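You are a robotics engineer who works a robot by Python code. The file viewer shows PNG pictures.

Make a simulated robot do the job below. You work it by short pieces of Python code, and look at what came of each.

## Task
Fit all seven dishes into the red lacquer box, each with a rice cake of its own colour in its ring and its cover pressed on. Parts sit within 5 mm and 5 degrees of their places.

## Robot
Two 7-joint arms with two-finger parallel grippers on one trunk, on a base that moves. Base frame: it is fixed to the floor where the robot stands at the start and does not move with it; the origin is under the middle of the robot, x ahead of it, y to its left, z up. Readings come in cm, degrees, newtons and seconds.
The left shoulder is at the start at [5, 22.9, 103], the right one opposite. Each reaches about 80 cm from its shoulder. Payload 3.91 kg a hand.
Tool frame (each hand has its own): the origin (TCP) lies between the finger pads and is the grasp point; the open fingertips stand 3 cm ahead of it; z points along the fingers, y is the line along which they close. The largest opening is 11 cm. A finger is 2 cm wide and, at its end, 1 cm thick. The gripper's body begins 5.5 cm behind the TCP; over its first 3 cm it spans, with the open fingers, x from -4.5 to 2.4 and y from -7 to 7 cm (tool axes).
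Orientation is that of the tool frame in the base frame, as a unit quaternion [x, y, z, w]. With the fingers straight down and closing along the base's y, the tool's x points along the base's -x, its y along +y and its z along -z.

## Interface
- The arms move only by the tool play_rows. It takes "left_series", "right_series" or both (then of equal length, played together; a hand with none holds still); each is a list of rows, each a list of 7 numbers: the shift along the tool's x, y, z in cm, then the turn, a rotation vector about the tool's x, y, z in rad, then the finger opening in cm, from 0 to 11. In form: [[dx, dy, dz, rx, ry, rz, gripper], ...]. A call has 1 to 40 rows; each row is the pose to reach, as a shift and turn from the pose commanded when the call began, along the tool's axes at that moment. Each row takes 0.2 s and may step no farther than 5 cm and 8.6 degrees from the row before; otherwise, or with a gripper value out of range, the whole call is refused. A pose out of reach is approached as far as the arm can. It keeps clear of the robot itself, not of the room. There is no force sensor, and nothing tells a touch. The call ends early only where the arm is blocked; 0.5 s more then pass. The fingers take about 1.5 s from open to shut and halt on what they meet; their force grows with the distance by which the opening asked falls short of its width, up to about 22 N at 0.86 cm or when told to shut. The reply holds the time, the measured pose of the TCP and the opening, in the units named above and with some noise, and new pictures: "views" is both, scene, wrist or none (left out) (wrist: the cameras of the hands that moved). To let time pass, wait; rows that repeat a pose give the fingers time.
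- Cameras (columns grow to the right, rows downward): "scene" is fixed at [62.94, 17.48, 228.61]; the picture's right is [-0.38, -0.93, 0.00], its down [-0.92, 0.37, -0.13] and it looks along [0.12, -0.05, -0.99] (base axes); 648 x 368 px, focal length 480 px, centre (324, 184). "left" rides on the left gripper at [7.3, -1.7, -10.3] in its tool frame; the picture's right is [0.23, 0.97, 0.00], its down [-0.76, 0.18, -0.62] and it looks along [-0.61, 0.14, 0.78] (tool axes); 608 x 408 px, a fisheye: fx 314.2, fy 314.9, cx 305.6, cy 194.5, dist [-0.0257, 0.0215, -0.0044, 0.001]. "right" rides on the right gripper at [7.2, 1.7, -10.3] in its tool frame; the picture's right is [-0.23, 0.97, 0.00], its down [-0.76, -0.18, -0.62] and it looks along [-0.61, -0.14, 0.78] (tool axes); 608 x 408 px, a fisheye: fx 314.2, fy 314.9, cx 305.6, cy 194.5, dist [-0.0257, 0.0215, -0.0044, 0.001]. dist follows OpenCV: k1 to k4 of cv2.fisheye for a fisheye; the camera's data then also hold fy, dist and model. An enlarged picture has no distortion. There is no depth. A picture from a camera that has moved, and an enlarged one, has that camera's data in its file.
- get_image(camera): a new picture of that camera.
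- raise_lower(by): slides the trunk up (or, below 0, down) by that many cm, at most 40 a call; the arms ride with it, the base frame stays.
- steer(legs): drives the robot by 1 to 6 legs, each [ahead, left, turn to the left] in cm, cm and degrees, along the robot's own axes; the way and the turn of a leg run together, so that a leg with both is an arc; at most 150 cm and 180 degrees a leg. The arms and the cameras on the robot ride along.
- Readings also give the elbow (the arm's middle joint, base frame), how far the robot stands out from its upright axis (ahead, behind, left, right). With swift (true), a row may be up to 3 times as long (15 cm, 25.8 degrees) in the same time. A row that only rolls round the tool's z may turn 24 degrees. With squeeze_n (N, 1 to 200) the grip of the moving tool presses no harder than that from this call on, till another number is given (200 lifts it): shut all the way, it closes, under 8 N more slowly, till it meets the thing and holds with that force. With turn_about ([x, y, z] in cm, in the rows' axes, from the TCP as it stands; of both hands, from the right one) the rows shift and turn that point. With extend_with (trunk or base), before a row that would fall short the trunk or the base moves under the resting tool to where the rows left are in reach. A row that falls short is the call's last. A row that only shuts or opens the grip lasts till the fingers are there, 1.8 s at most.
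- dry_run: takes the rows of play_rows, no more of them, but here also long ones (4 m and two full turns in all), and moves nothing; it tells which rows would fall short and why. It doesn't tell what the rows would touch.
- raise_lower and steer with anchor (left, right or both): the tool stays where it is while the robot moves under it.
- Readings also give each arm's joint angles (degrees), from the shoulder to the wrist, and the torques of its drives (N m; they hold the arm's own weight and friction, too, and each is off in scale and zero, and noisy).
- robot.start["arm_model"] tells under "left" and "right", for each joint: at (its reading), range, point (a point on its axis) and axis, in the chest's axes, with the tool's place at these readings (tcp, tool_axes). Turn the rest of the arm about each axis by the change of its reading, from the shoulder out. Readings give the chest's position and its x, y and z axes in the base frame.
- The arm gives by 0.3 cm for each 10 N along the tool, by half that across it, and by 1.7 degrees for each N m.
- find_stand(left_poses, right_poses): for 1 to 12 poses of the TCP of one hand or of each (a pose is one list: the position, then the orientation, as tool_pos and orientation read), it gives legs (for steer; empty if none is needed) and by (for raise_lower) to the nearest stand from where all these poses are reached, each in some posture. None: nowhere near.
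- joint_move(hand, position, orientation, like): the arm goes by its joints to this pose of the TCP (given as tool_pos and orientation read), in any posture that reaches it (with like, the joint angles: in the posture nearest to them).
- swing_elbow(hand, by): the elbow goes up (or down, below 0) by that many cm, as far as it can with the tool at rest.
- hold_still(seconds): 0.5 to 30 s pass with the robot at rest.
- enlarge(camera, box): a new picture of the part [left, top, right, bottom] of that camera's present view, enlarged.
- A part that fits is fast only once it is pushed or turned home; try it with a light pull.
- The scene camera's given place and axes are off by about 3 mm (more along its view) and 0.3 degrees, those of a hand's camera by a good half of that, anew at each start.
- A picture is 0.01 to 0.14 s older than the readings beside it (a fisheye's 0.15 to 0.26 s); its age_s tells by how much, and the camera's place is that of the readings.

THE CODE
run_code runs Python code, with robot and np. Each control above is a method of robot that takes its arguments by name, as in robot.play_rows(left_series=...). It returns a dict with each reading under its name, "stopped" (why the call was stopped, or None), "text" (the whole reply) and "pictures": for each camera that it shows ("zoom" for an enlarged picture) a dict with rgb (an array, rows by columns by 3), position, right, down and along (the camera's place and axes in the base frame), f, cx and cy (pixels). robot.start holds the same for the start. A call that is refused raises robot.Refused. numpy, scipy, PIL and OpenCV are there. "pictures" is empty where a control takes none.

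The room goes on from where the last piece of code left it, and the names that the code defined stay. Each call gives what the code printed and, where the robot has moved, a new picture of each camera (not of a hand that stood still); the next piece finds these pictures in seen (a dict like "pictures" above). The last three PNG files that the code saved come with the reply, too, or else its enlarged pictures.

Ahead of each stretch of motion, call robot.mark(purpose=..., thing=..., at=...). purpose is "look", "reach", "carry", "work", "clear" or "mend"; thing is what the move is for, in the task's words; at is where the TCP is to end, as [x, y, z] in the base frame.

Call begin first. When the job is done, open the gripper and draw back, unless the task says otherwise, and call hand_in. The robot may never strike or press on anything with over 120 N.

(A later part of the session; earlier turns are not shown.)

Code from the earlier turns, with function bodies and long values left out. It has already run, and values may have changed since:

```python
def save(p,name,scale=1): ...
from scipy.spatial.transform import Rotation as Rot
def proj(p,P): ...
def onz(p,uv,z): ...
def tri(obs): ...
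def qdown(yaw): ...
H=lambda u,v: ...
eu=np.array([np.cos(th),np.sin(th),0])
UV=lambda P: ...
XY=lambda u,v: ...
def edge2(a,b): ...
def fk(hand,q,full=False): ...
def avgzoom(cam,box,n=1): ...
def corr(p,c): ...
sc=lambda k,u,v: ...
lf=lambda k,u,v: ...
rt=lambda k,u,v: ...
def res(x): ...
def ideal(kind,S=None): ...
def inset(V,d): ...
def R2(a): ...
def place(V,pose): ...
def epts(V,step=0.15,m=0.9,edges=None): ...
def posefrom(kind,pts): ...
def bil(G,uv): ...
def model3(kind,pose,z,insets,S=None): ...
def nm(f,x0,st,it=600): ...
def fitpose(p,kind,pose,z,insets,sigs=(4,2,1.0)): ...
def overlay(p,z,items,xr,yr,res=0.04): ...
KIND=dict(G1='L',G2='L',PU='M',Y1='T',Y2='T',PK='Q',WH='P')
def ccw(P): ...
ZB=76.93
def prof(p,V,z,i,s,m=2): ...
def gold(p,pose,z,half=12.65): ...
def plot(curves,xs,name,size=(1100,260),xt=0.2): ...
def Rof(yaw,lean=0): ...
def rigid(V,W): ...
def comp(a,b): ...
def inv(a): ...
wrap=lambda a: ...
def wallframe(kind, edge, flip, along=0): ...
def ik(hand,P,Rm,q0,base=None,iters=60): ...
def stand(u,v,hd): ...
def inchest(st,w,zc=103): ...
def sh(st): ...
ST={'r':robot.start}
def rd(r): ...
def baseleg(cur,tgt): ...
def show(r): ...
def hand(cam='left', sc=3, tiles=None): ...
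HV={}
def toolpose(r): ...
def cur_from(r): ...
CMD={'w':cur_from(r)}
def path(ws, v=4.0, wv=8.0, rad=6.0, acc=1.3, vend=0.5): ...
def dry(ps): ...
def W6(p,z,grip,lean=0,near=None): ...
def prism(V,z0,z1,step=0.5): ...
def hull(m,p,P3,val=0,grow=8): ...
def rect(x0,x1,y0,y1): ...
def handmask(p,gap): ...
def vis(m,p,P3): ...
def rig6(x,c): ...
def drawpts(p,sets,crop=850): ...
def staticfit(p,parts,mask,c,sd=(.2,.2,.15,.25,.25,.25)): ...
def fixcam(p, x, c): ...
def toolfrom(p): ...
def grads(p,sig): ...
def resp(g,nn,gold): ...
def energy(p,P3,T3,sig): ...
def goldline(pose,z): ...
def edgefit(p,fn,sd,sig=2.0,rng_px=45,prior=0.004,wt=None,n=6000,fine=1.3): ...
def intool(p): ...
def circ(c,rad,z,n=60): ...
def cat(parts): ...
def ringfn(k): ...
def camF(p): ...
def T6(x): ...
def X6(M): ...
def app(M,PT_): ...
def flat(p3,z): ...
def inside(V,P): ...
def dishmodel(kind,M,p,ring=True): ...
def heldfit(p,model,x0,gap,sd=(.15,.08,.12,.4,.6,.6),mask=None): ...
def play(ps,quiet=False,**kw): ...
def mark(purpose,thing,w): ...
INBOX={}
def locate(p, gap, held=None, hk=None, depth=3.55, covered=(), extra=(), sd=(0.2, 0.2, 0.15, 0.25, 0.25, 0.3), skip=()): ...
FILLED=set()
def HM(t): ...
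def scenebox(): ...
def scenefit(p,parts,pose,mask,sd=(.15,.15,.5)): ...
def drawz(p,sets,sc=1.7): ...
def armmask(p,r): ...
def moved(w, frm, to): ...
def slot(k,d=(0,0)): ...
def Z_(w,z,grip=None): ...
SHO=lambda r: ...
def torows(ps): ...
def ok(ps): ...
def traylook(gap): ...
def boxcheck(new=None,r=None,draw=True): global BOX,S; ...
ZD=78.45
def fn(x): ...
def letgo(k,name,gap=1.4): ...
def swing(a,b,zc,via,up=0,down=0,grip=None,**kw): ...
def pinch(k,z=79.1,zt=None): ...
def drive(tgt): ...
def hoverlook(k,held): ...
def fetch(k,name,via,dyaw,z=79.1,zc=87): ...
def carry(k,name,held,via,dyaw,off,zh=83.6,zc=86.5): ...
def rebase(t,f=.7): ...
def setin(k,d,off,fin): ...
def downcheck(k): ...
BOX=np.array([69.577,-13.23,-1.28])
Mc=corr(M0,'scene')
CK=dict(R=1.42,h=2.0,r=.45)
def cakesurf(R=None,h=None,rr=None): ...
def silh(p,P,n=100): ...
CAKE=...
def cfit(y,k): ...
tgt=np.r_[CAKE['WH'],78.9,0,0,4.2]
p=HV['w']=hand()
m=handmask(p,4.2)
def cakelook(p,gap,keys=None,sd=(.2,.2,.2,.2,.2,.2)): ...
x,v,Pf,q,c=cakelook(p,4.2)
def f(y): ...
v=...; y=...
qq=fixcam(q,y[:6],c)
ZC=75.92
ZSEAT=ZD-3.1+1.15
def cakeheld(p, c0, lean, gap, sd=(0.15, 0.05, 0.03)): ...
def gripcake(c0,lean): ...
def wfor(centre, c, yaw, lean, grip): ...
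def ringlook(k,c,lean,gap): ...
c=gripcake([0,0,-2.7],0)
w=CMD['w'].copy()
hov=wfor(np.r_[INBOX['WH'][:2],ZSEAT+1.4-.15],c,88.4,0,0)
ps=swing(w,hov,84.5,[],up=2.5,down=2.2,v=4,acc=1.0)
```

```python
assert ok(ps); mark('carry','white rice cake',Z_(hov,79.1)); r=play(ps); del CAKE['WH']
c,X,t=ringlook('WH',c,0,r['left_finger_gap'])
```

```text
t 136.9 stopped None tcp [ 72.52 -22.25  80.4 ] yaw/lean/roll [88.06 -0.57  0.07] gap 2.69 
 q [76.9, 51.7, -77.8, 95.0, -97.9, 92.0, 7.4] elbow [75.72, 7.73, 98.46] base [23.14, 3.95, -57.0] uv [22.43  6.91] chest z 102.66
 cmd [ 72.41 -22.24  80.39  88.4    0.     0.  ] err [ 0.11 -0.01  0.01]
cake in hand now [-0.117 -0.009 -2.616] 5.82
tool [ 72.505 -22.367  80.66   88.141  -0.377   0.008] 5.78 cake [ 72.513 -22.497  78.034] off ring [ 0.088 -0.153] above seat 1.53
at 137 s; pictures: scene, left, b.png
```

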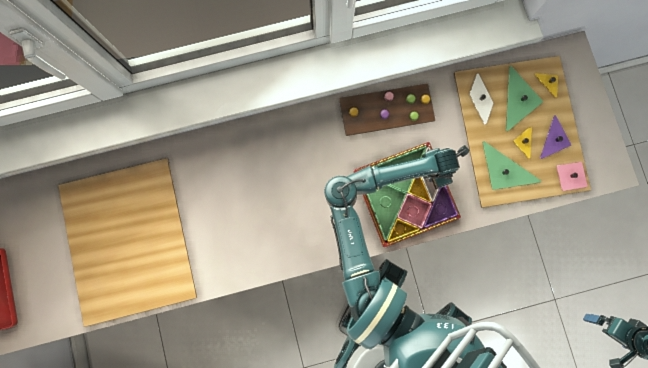

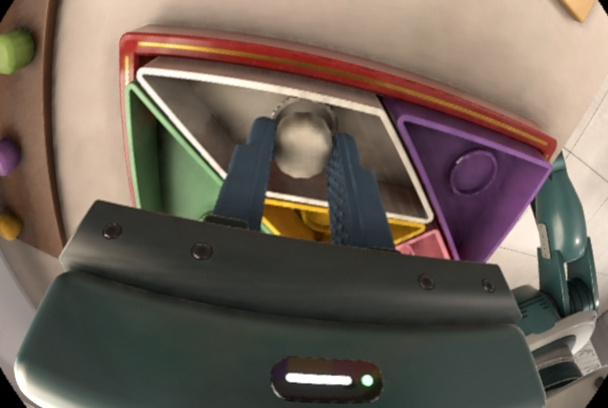

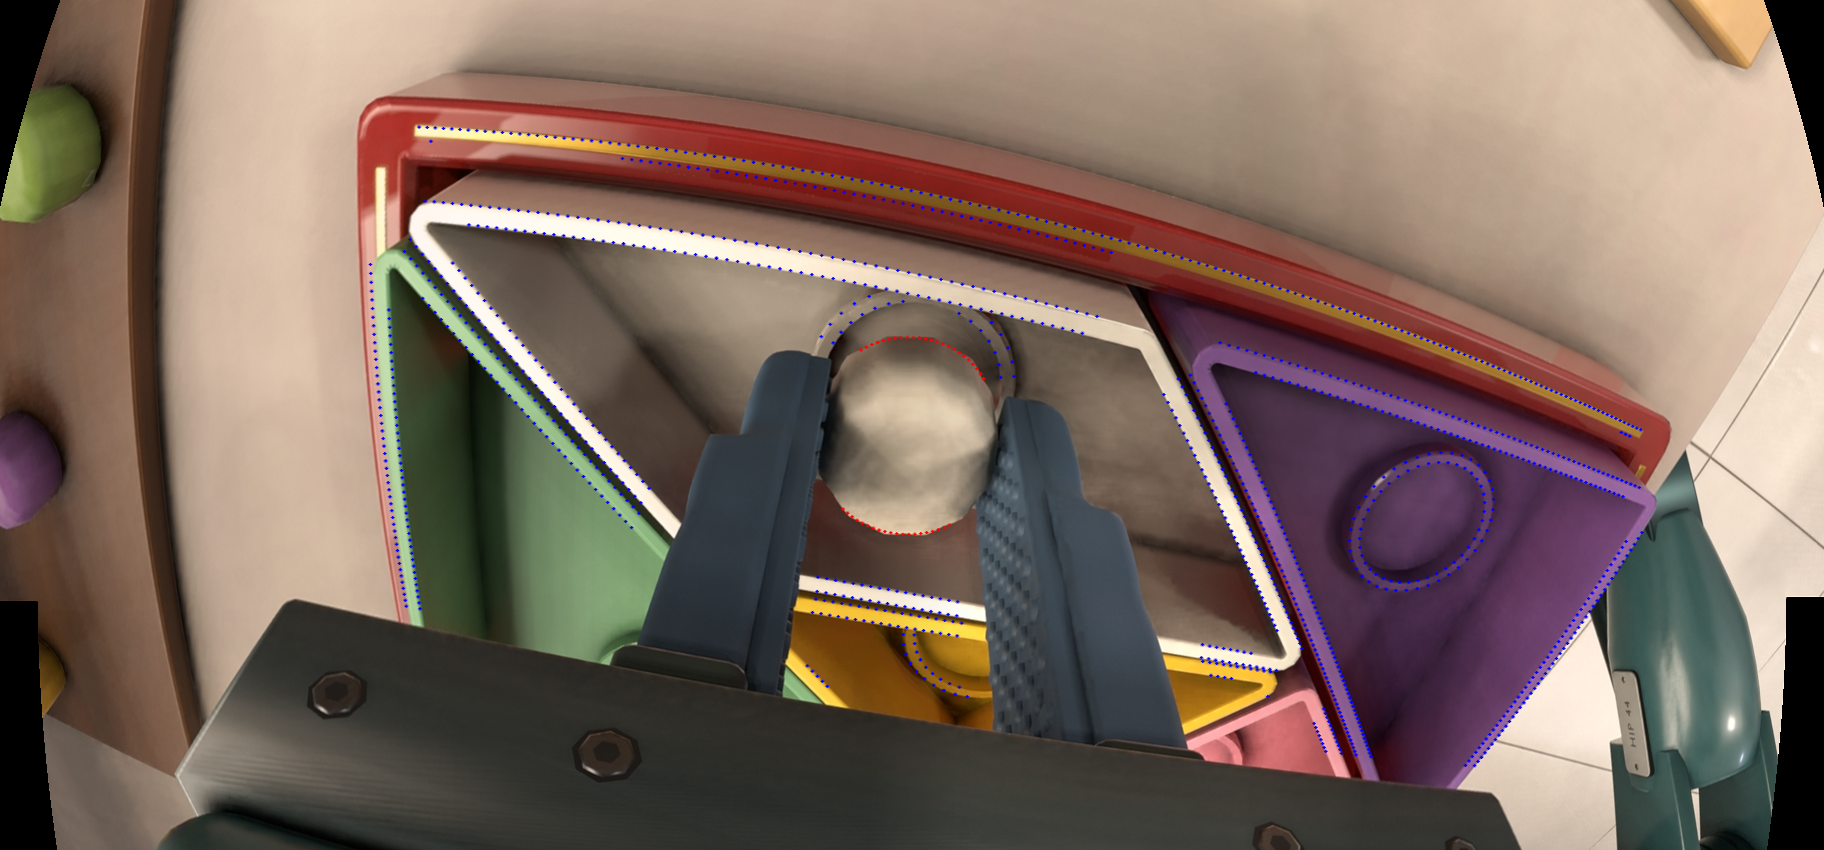

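```python
NAME=dict(WH='white',PU='purple',PK='pink',Y1='yellow',Y2='yellow',G1='green',G2='green',Ya='yellow',Yb='yellow',Ga='green',Gb='green')
def seat(k,X,bias=(0,0),opening=3.5):
    w=CMD['w'].copy(); e0=cur_from(ST['r'])[2]-w[2]; w1=w.copy(); w1[:2]+=INBOX[k][:2]+bias-X[:2]; dz=X[2]-ZSEAT-.03
    r=play(path([Z_(w1,w[2]-.35),Z_(w1,w[2]-dz)],v=.7,acc=.5,vend=.2,rad=.1)); e=cur_from(r)[2]-CMD['w'][2]-e0; print('z lag',round(e,2))
    assert e<.25
    mark('clear',NAME[k]+' rice cake',Z_(w1,84)); r=play([Z_(CMD['w'],CMD['w'][2],opening)],quiet=True); FILLED.add(k)
def cplan(lean,d=0,htip=None):
    htip=htip or .82+np.sin(np.radians(lean)); return np.array([0,0,-3.])+Rot.from_euler('y',lean,degrees=True).apply([d,0,1.15-htip])
def tocake(j,yaw,lean,opening=4.0,d=0,htip=None,zc=84.5,go=True):
    c0=cplan(lean,d,htip); tgt=wfor(np.r_[CAKE[j],ZC-.2],c0,yaw,lean,opening); w=CMD['w'].copy()
    back=-np.r_[R2(yaw)@[1,0],0,0,0,0]*np.tan(np.radians(lean))
    a=Z_(w,zc); b=Z_(tgt,zc)+back*(zc-tgt[2]); m_=Z_(tgt,tgt[2]+2.4)+back*2.4
    ps=path([a,b,m_,tgt],rad=[max(zc-w[2]-3,.5),3,.5],v=4.2,acc=1.0); print('to',tgt.round(2),len(ps),'rows; sill gap',sillgap(ps))
    assert ok(ps) and sillgap(ps)>1.0
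    if go: mark('reach',NAME[j]+' rice cake',tgt); play(ps)
    return c0
def ring_(r_,z0,z1): return np.vstack([circ([0,0],r_,z,16)[0] for z in np.linspace(z0,z1,5)])
HANDPTS=np.vstack([prism(rect(-2.5,2.5,-6.5,6.5),-11.5,-5.4),prism(rect(-4.6,0,-2.2,2.2),-11.5,-5.4),ring_(3.8,-16,-11),ring_(5,-23,-15),prism(rect(5.5,10,-3.5,.2),-14,-9.5)])
def sillgap(ps):
    g=99
    for w in ps:
        P=Rof(w[3],w[4]).apply(HANDPTS)+w[:3]+[0,0,.2]; u=P@eu
        g=min(g,np.hypot(np.clip(103.7-u,0,None),np.clip(np.maximum(90.1-P[:,2],P[:,2]-93.3),0,None)).min(),(108.8-u).min())
    return round(g,1)
seat('WH',X)
c0=tocake('PU',-15,12)
p=hand(); x,v,Pf,q,cc=cakelook(p,4.0); t=toolfrom(fixcam(q,x,cc)); print(t,v,'cake in hand frame',(np.linalg.inv(HM(t))@np.r_[CAKE['PU'],ZC,1])[:3],c0); save(drawpts(q,[(Pf,(255,0,0))]),'b.png')
S=scenebox(); save(drawz(S,[(silh(S,cakesurf()+np.r_[INBOX[k][:2],ZSEAT])[0],(255,0,0)) for k in FILLED]),'a.png')
```

```text
t 138.1 stopped None tcp [ 72.52 -22.05  79.  ] yaw/lean/roll [88.06 -0.65 -0.01] gap 2.69 
 q [75.5, 51.9, -78.3, 95.1, -99.0, 90.3, 7.3] elbow [75.17, 7.98, 97.73] base [23.14, 3.95, -57.0] uv [22.43  6.91] chest z 102.66
 cmd [ 72.32 -22.08  78.88  88.4    0.     0.  ] err [0.2  0.03 0.12]
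z lag 0.1
to [ 95.74 -16.85  78.53 -15.    12.     4.  ] 20 rows; sill gap 3.9
t 143.2 stopped None tcp [ 95.81 -17.    78.77] yaw/lean/roll [-14.97  12.22  -0.48] gap 4.02 
 q [80.1, 54.9, -83.2, 59.3, -102.9, 77.4, -132.5] elbow [75.87, 9.31, 99.18] base [23.14, 3.95, -57.0] uv [22.43  6.91] chest z 102.5
 cmd [ 95.74 -16.85  78.53 -15.    12.     4.  ] err [ 0.07 -0.15  0.24]
[ 95.643 -17.046  78.679 -14.895  12.274  -0.391] 4.599078011348839 cake in hand frame [ 0.07   0.229 -2.837] [ 0.025  0.    -2.881]
at 143 s; pictures: scene, left, b.png, a.png
```

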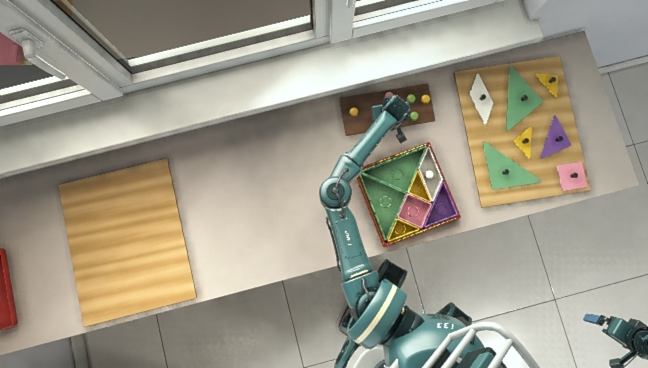

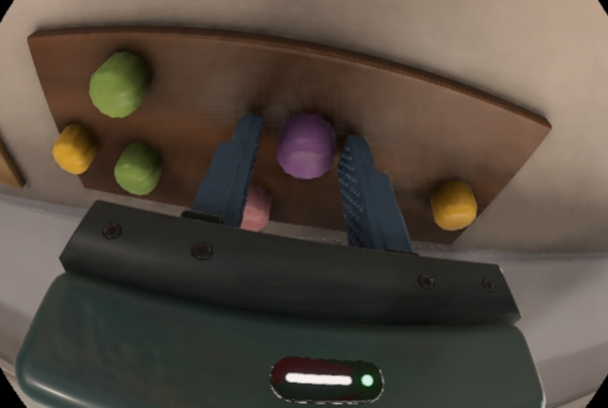

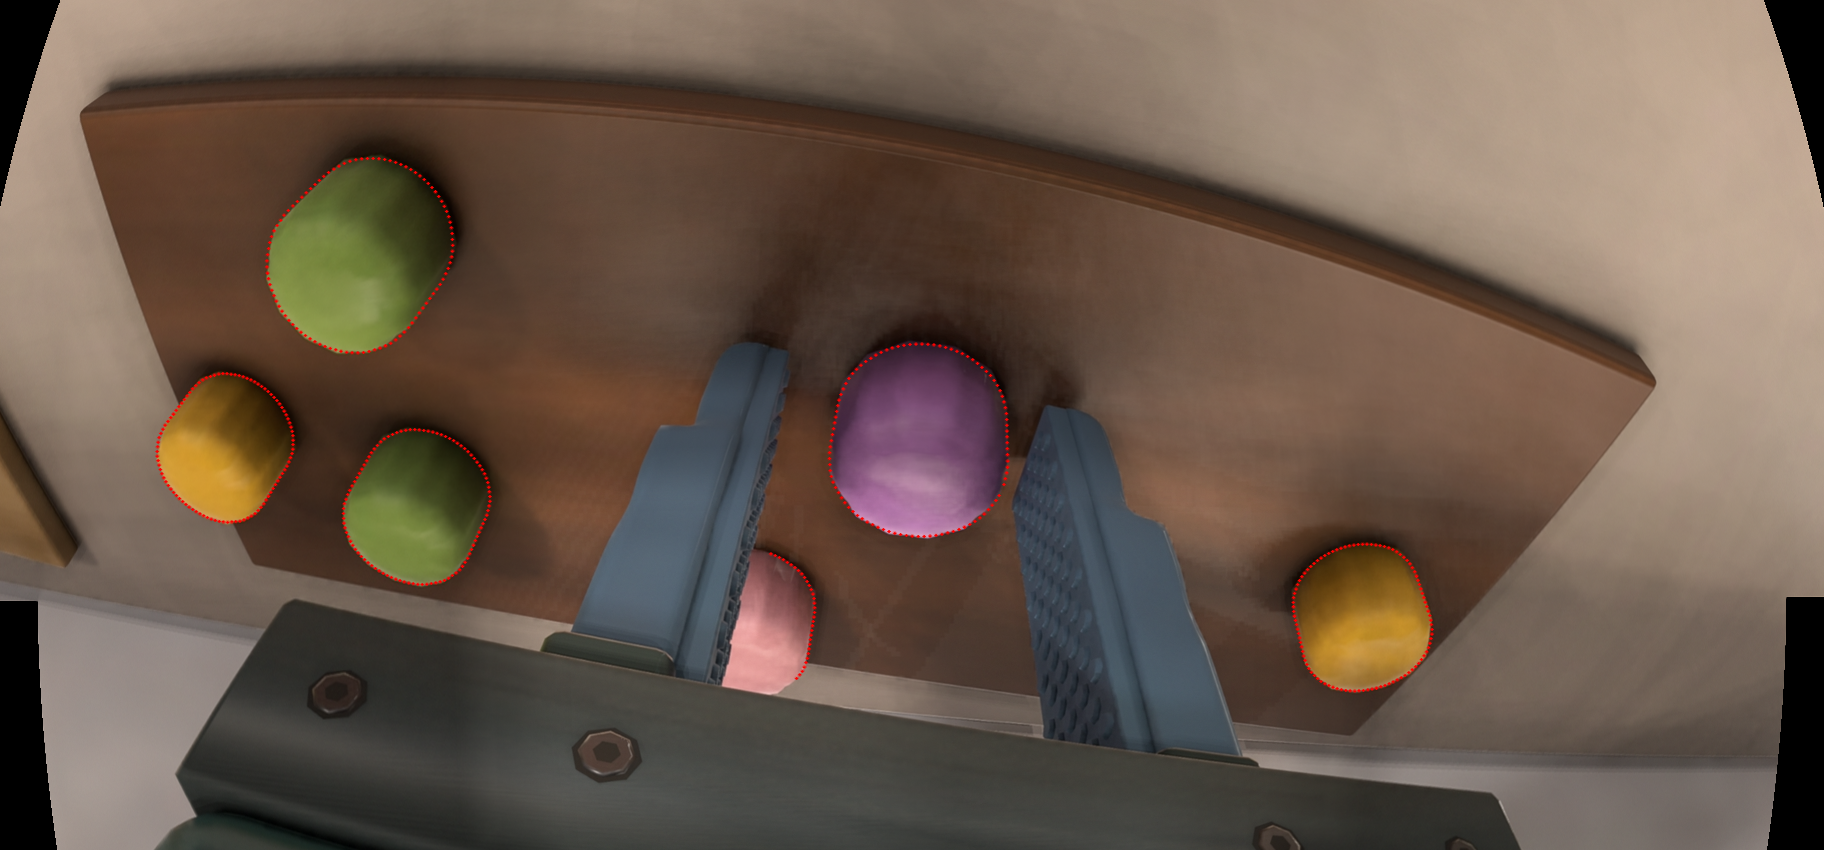

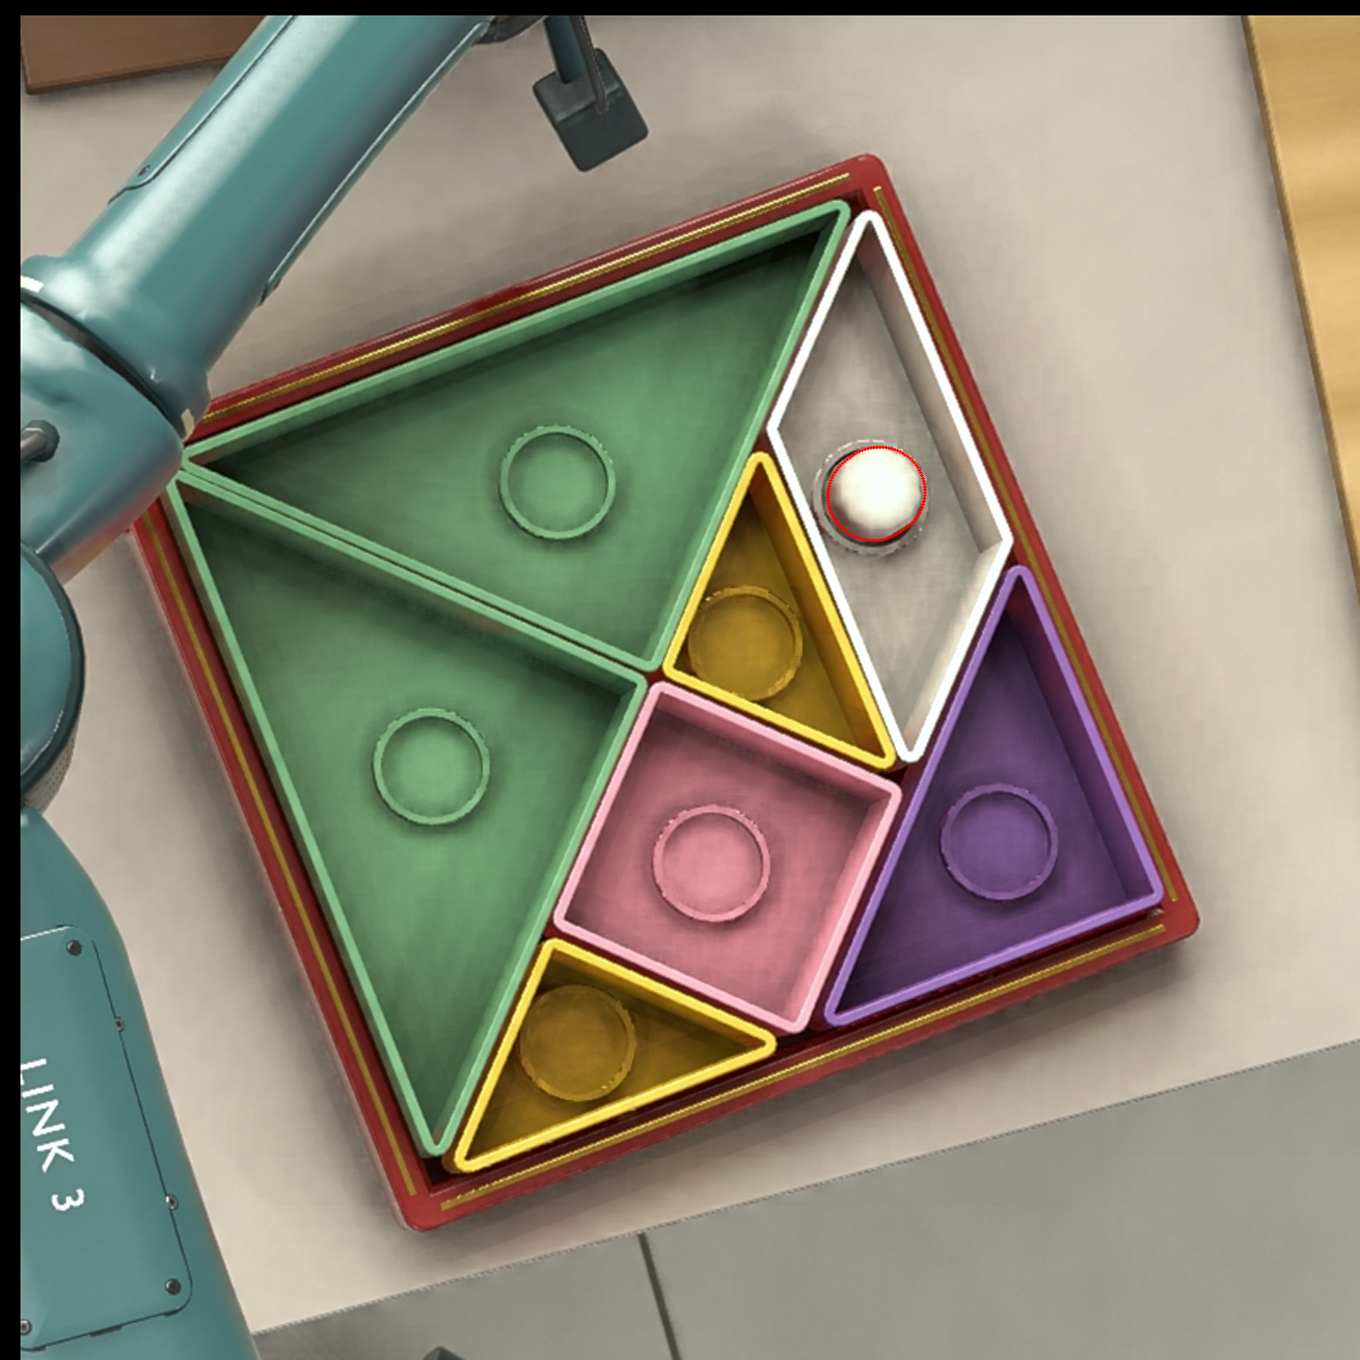

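```python
def toring(j,k,c,yaw,lean,above=1.4,zc=85,bias=(0,0)):
    w=CMD['w'].copy(); hov=wfor(np.r_[INBOX[k][:2]+bias,ZSEAT+above-.2],c,yaw,lean,0)
    back=-np.r_[R2(w[3])@[1,0],0,0,0,0]*np.tan(np.radians(w[4]))
    a=Z_(w,zc)+back*(zc-w[2]); b=Z_(hov,zc+.5)
    ps=path([a,b,hov],rad=[zc-w[2]-2.6,max(zc+.5-83.2,.5)],v=4,acc=1.0); print('to',hov.round(2),len(ps),'rows; sill gap',sillgap(ps))
    assert ok(list(ps)+[Z_(hov,hov[2]-above)]) and sillgap(ps)>1.0
    mark('carry',NAME[j]+' rice cake',Z_(hov,hov[2]-above)); r=play(ps); del CAKE[j]; return ringlook(k,c,lean,r['left_finger_gap'])
c=gripcake([.07,0,-2.84],12)
c,X,t=toring('PU','PU',c,-1.3,12)
```

```text
t 144.5 stopped None tcp [ 95.81 -17.    78.78] yaw/lean/roll [-14.97  12.22  -0.48] gap 2.65 
 q [80.1, 55.0, -83.2, 59.3, -102.9, 77.4, -132.5] elbow [75.87, 9.31, 99.18] base [23.14, 3.95, -57.0] uv [22.43  6.91] chest z 102.5
 cmd [ 95.74 -16.85  78.53 -15.    12.     0.  ] err [ 0.07 -0.15  0.25]
cake in hand [ 0.005 -0.011 -2.776] 6.45 planned [ 0.07  0.   -2.84]
to [ 60.37 -21.63  80.41  -1.3   12.     0.  ] 16 rows; sill gap 3.9
t 148.1 stopped None tcp [ 60.73 -21.66  80.33] yaw/lean/roll [-1.34 12.18 -0.43] gap 2.65 
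 q [80.1, 42.5, -85.5, 115.7, -107.5, 98.3, -52.5] elbow [74.32, 3.1, 98.66] base [23.14, 3.95, -57.0] uv [22.43  6.91] chest z 102.55
 cmd [ 60.37 -21.63  80.41  -1.3   12.     0.  ] err [ 0.36 -0.03 -0.08]
cake in hand now [-0.01  -0.006 -2.75 ] 7.06
tool [ 60.564 -21.716  80.433  -1.283  12.236  -0.386] 6.38 cake [ 61.147 -21.756  77.733] off ring [ 0.199 -0.099] above seat 1.23
at 148 s; pictures: scene, left, c.png, b.png
```

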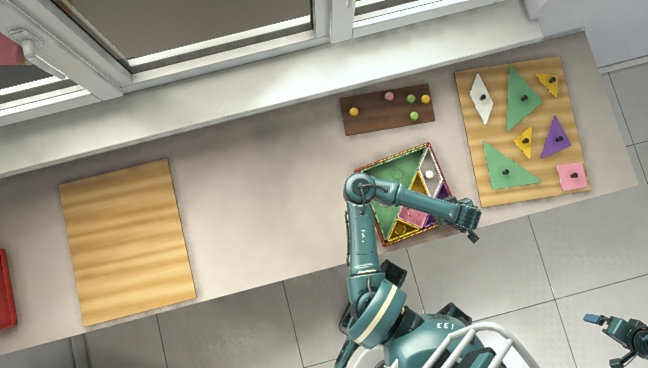

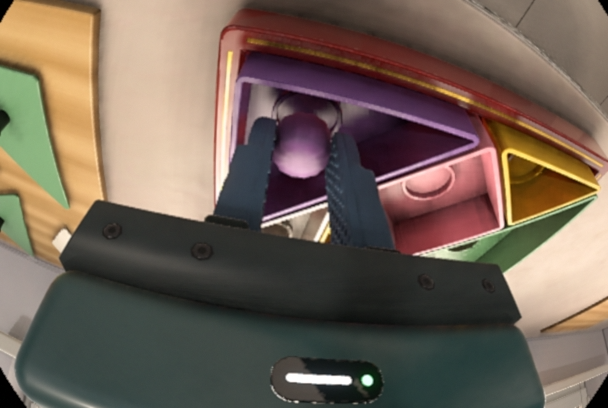

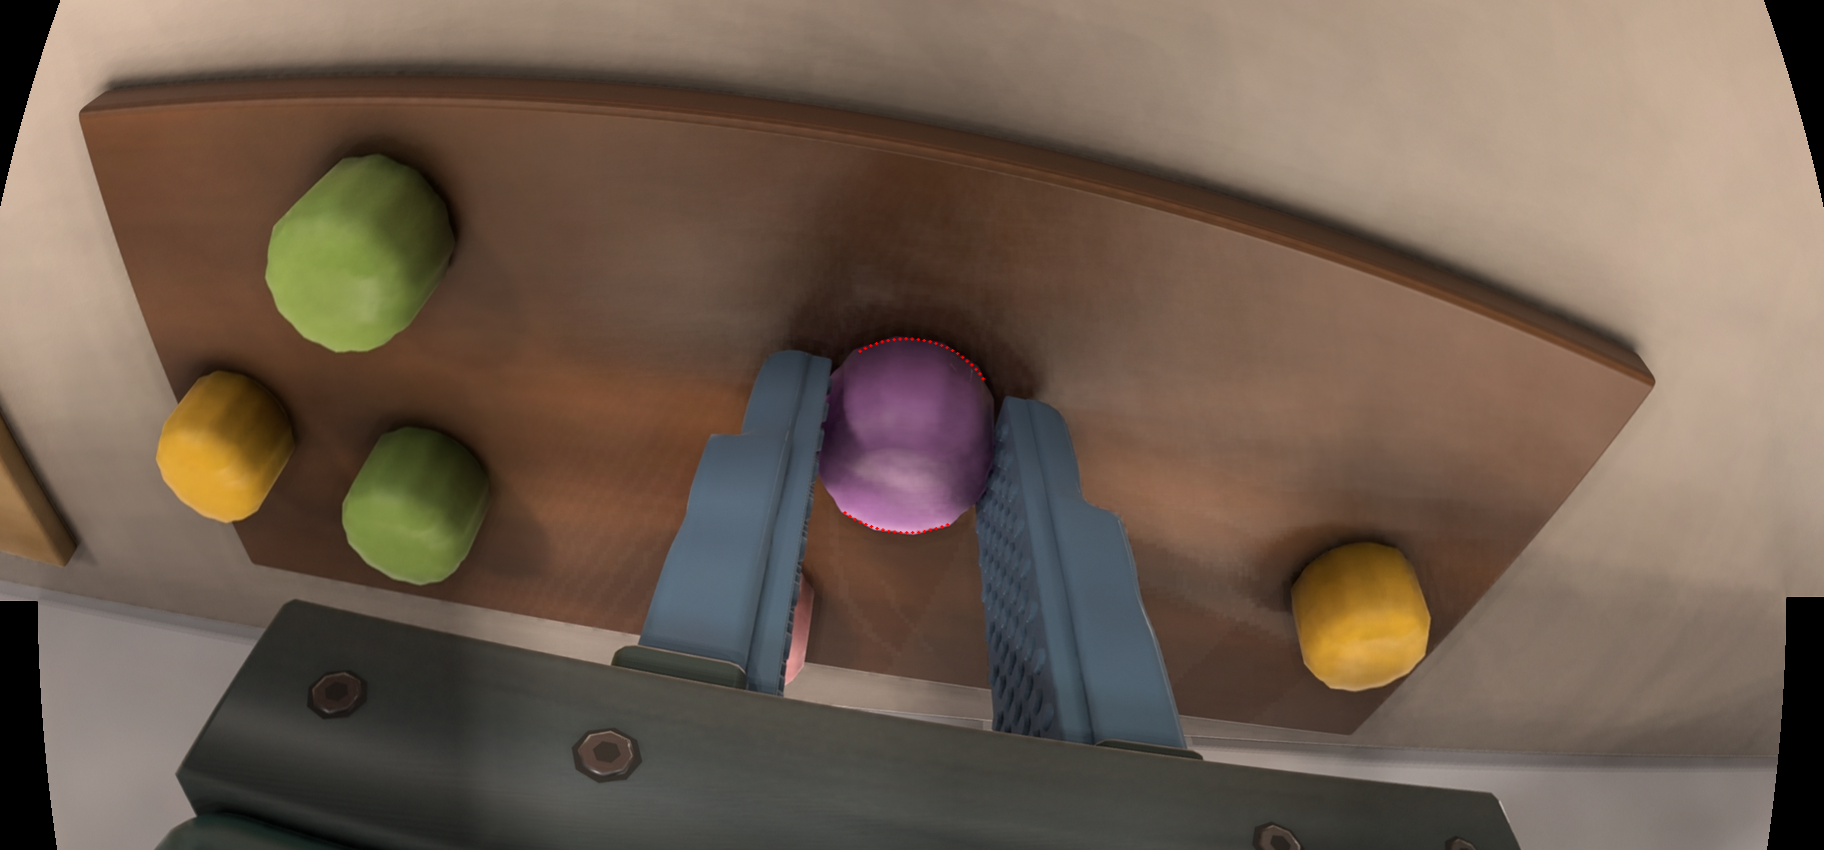

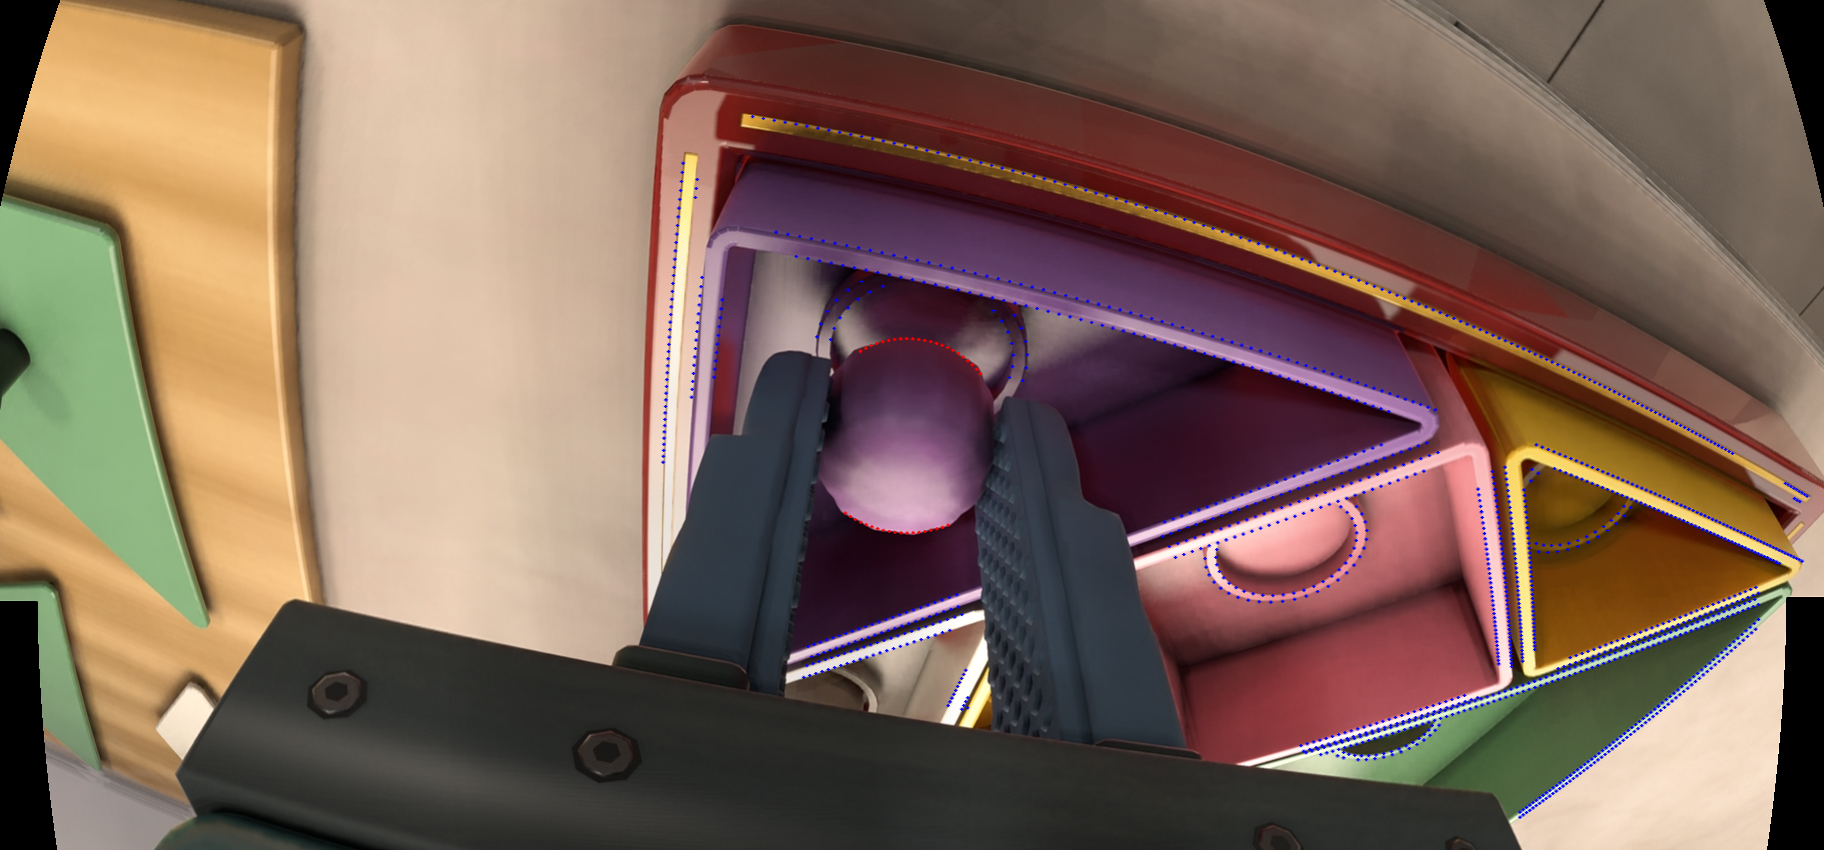

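```python
def precheck(j,c0,gap):
    p=hand(); x,v,Pf,q,cc=cakelook(p,gap); t=toolfrom(fixcam(q,x,cc)); c=(np.linalg.inv(HM(t))@np.r_[CAKE[j],ZC,1])[:3]; print('tool',t,round(v,2),'cake in hand frame',c,'planned',c0); save(drawpts(q,[(Pf,(255,0,0))]),'b.png')
    S=scenebox(); save(drawz(S,[(silh(S,cakesurf()+np.r_[INBOX[k][:2],ZSEAT])[0][::2],(255,0,0)) for k in FILLED]),'a.png'); return c,t
seat('PU',X,opening=3.3)
c0=tocake('PK',-15,25); c1,t=precheck('PK',c0,4.0)
```

```text
t 149.1 stopped None tcp [ 60.29 -21.46  79.32] yaw/lean/roll [-1.34 12.18 -0.43] gap 2.65 
 q [78.9, 42.3, -86.4, 116.0, -108.9, 97.3, -51.8] elbow [74.17, 3.11, 98.1] base [23.14, 3.95, -57.0] uv [22.43  6.91] chest z 102.55
 cmd [ 60.17 -21.53  79.21  -1.3   12.     0.  ] err [0.12 0.07 0.11]
z lag 0.19
to [100.09 -20.47  78.53 -15.    25.     4.  ] 16 rows; sill gap 1.6
t 153.5 stopped None tcp [100.26 -20.66  78.64] yaw/lean/roll [-15.05  25.31  -0.16] gap 4.03 
 q [79.1, 48.4, -83.6, 50.2, -113.1, 66.2, -131.5] elbow [75.3, 6.27, 99.36] base [23.14, 3.95, -57.0] uv [22.43  6.91] chest z 103.03
 cmd [100.09 -20.47  78.53 -15.    25.     4.  ] err [ 0.17 -0.19  0.11]
tool [ 99.915 -20.638  78.596 -14.983  25.597  -0.127] 4.24 cake in hand frame [ 0.104  0.213 -3.017] planned [-0.039  0.    -3.084]
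at 153 s; pictures: scene, left, b.png, a.png
```

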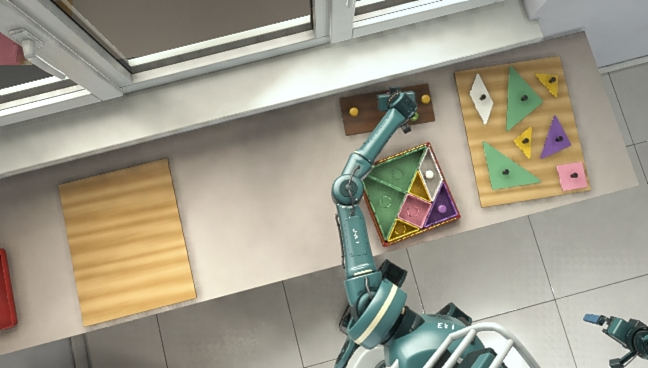

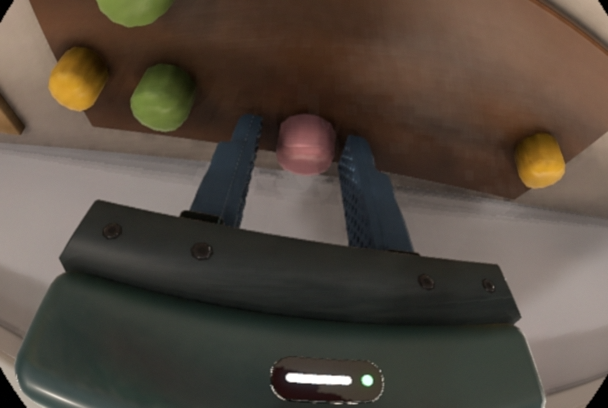

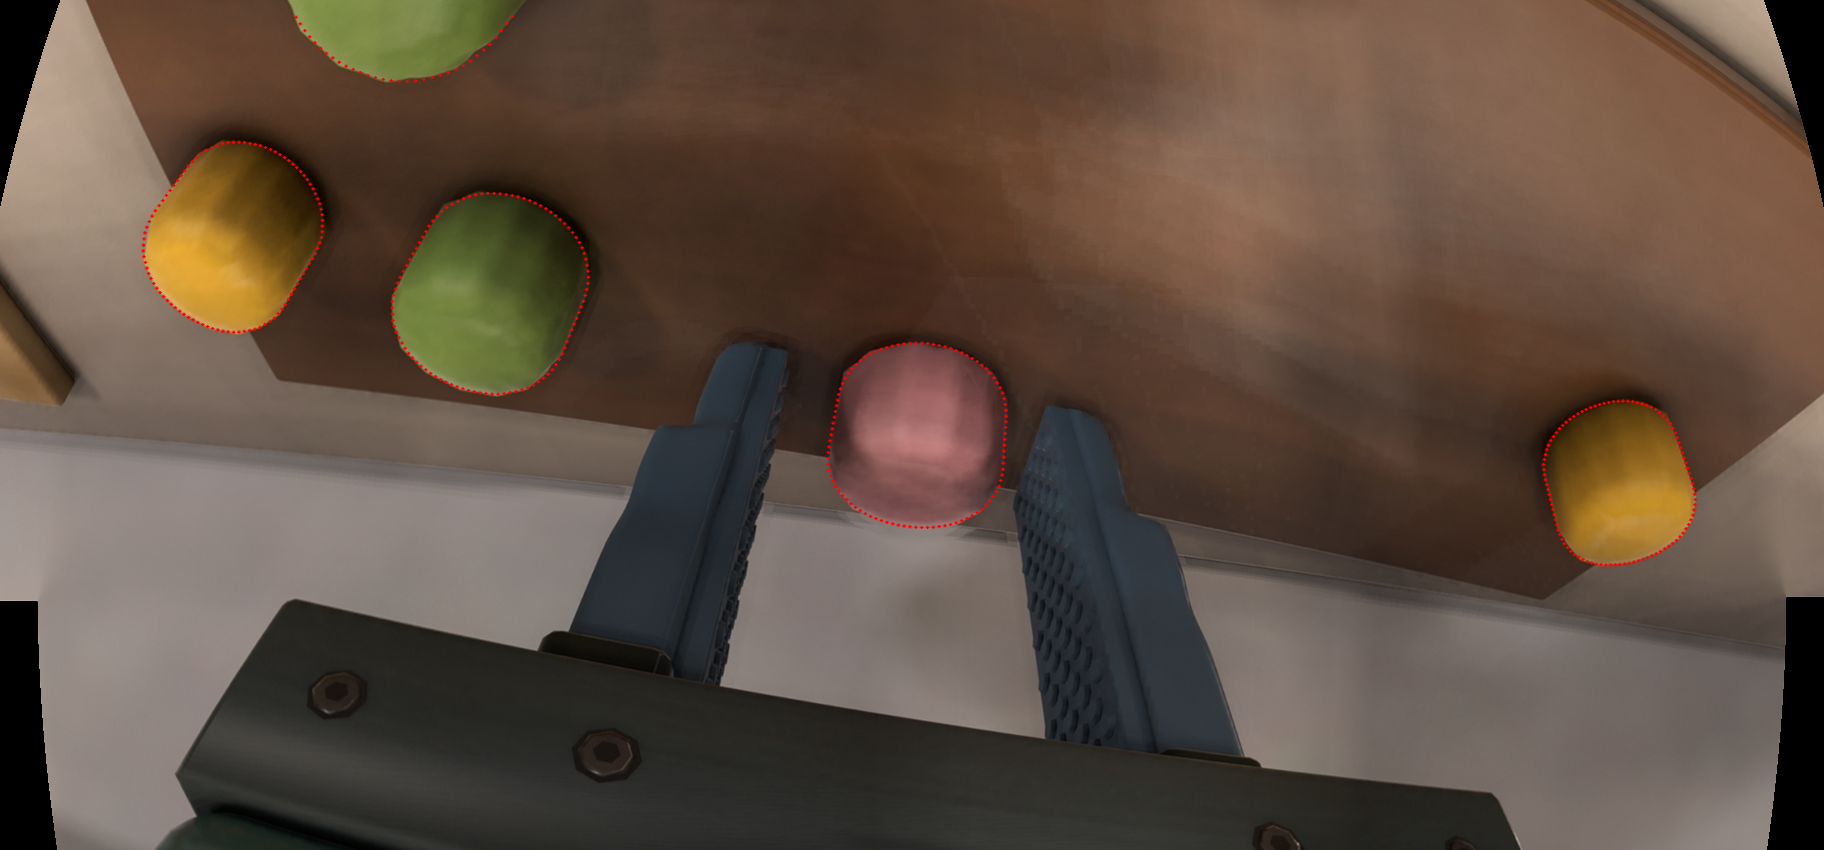

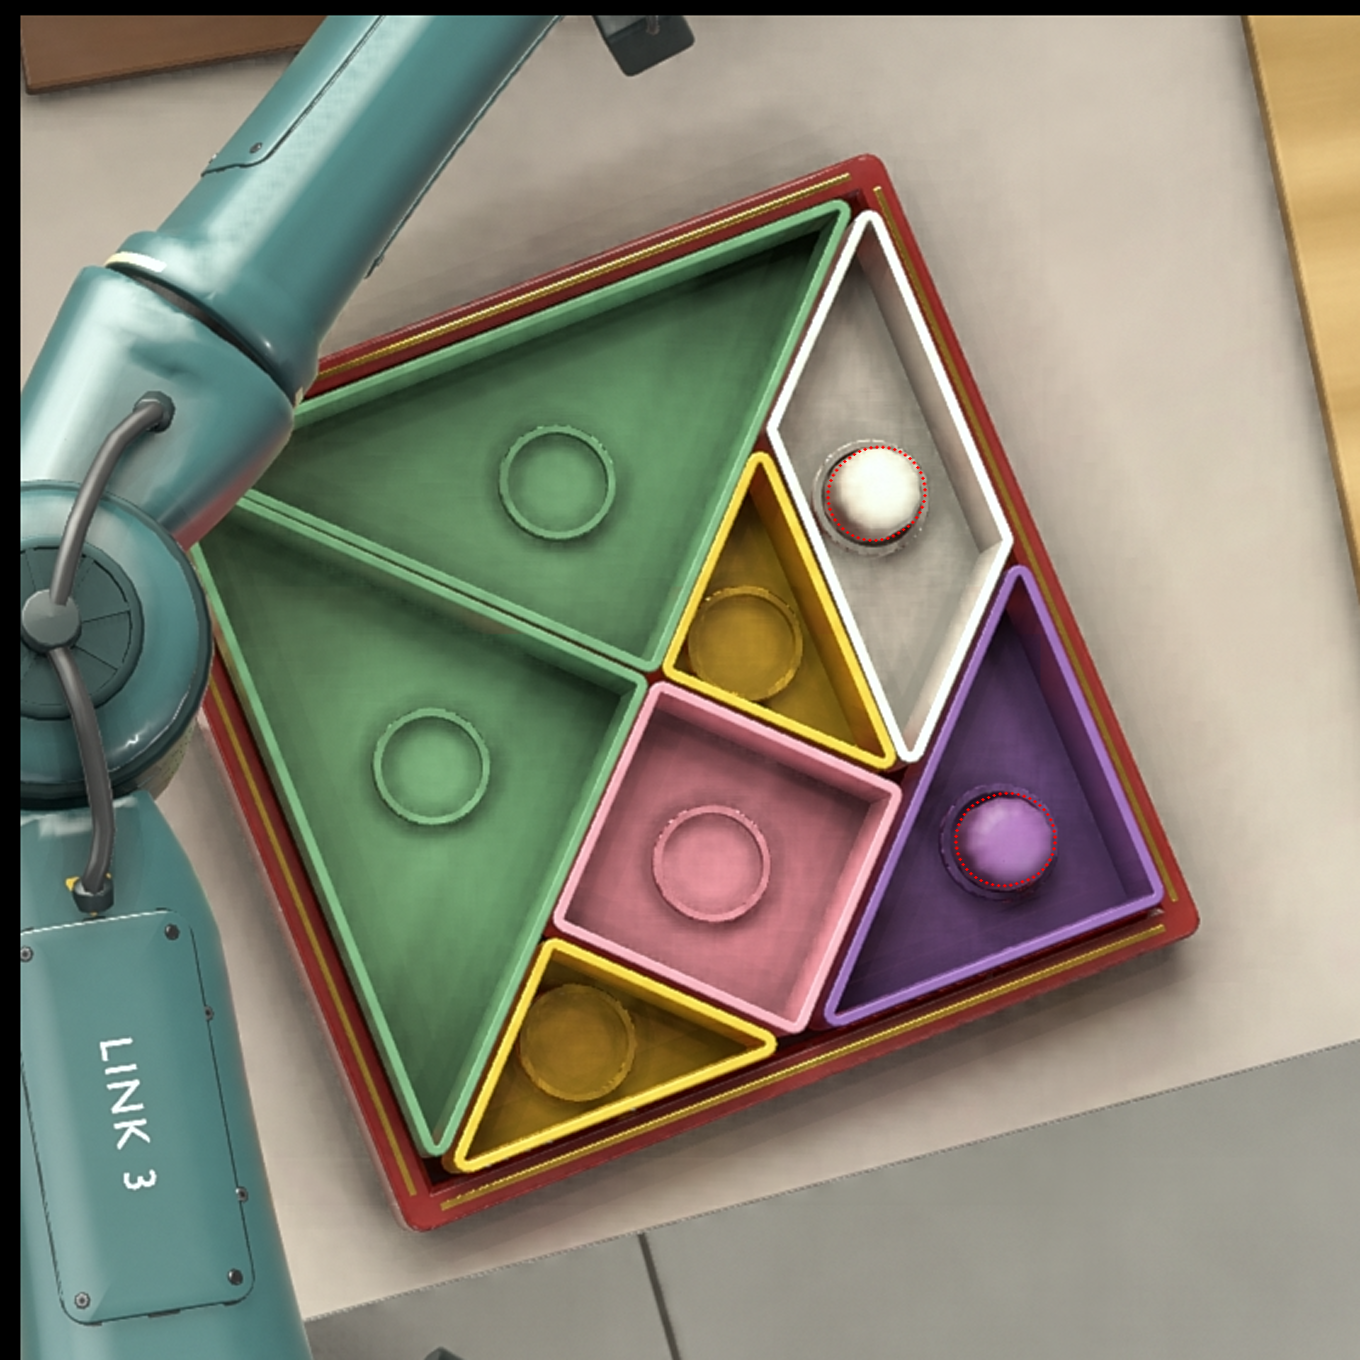

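```python
def toring(j,k,c,yaw,lean,above=1.4,zc=85,bias=(0,0),ctilt=None):
    w=CMD['w'].copy(); hov=wfor(np.r_[INBOX[k][:2]+bias,ZSEAT+above-.2],c,yaw,lean,0)
    back=-np.r_[R2(w[3])@[1,0],0,0,0,0]
    a=Z_(w,w[2]+3.0)+back*3.0*np.tan(np.radians(w[4])); b=Z_(hov,zc+.5); a2=a+(b-a)*.35; a2[2]=zc
    ps=path([a,a2,b,hov],rad=[1.2,4,max(zc+.5-83.2,.5)],v=4,acc=1.0); print('to',hov.round(2),len(ps),'rows; sill gap',sillgap(ps))
    assert ok(list(ps)+[Z_(hov,hov[2]-above)]) and sillgap(ps)>1.0
    mark('carry',NAME[j]+' rice cake',Z_(hov,hov[2]-above)); r=play(ps); del CAKE[j]; return ringlook(k,c,ctilt or lean,r['left_finger_gap'])
c=gripcake([.1,0,-3.02],25)
c,X,t=toring('PK','PK',c,43.6,25)
```

```text
t 154.6 stopped None tcp [100.26 -20.69  78.67] yaw/lean/roll [-15.05  25.31  -0.16] gap 2.62 
 q [79.1, 48.3, -83.6, 50.2, -113.1, 66.2, -131.5] elbow [75.17, 5.82, 99.1] base [23.14, 3.95, -57.0] uv [22.43  6.91] chest z 103.03
 cmd [100.09 -20.47  78.53 -15.    25.     0.  ] err [ 0.17 -0.22  0.14]
cake in hand [-0.055 -0.016 -3.015] 4.74 planned [ 0.1   0.   -3.02]
to [ 62.81 -13.9   80.46  43.6   25.     0.  ] 16 rows; sill gap 1.6
t 158.2 stopped None tcp [ 62.89 -13.85  80.58] yaw/lean/roll [43.46 24.91 -0.23] gap 2.62 
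 q [100.2, 43.7, -111.5, 119.3, -93.0, 98.7, -5.0] elbow [74.3, 3.67, 106.11] base [23.14, 3.95, -57.0] uv [22.43  6.91] chest z 102.66
 cmd [ 62.81 -13.9   80.46  43.6   25.     0.  ] err [0.08 0.05 0.12]
cake in hand now [-0.079 -0.01  -2.999] 7.48
tool [ 62.845 -14.021  80.575  43.59   24.966  -0.188] 6.66 cake [ 63.736 -13.205  77.821] off ring [ 0.024 -0.141] above seat 1.32
at 158 s; pictures: scene, left, c.png, b.png
```

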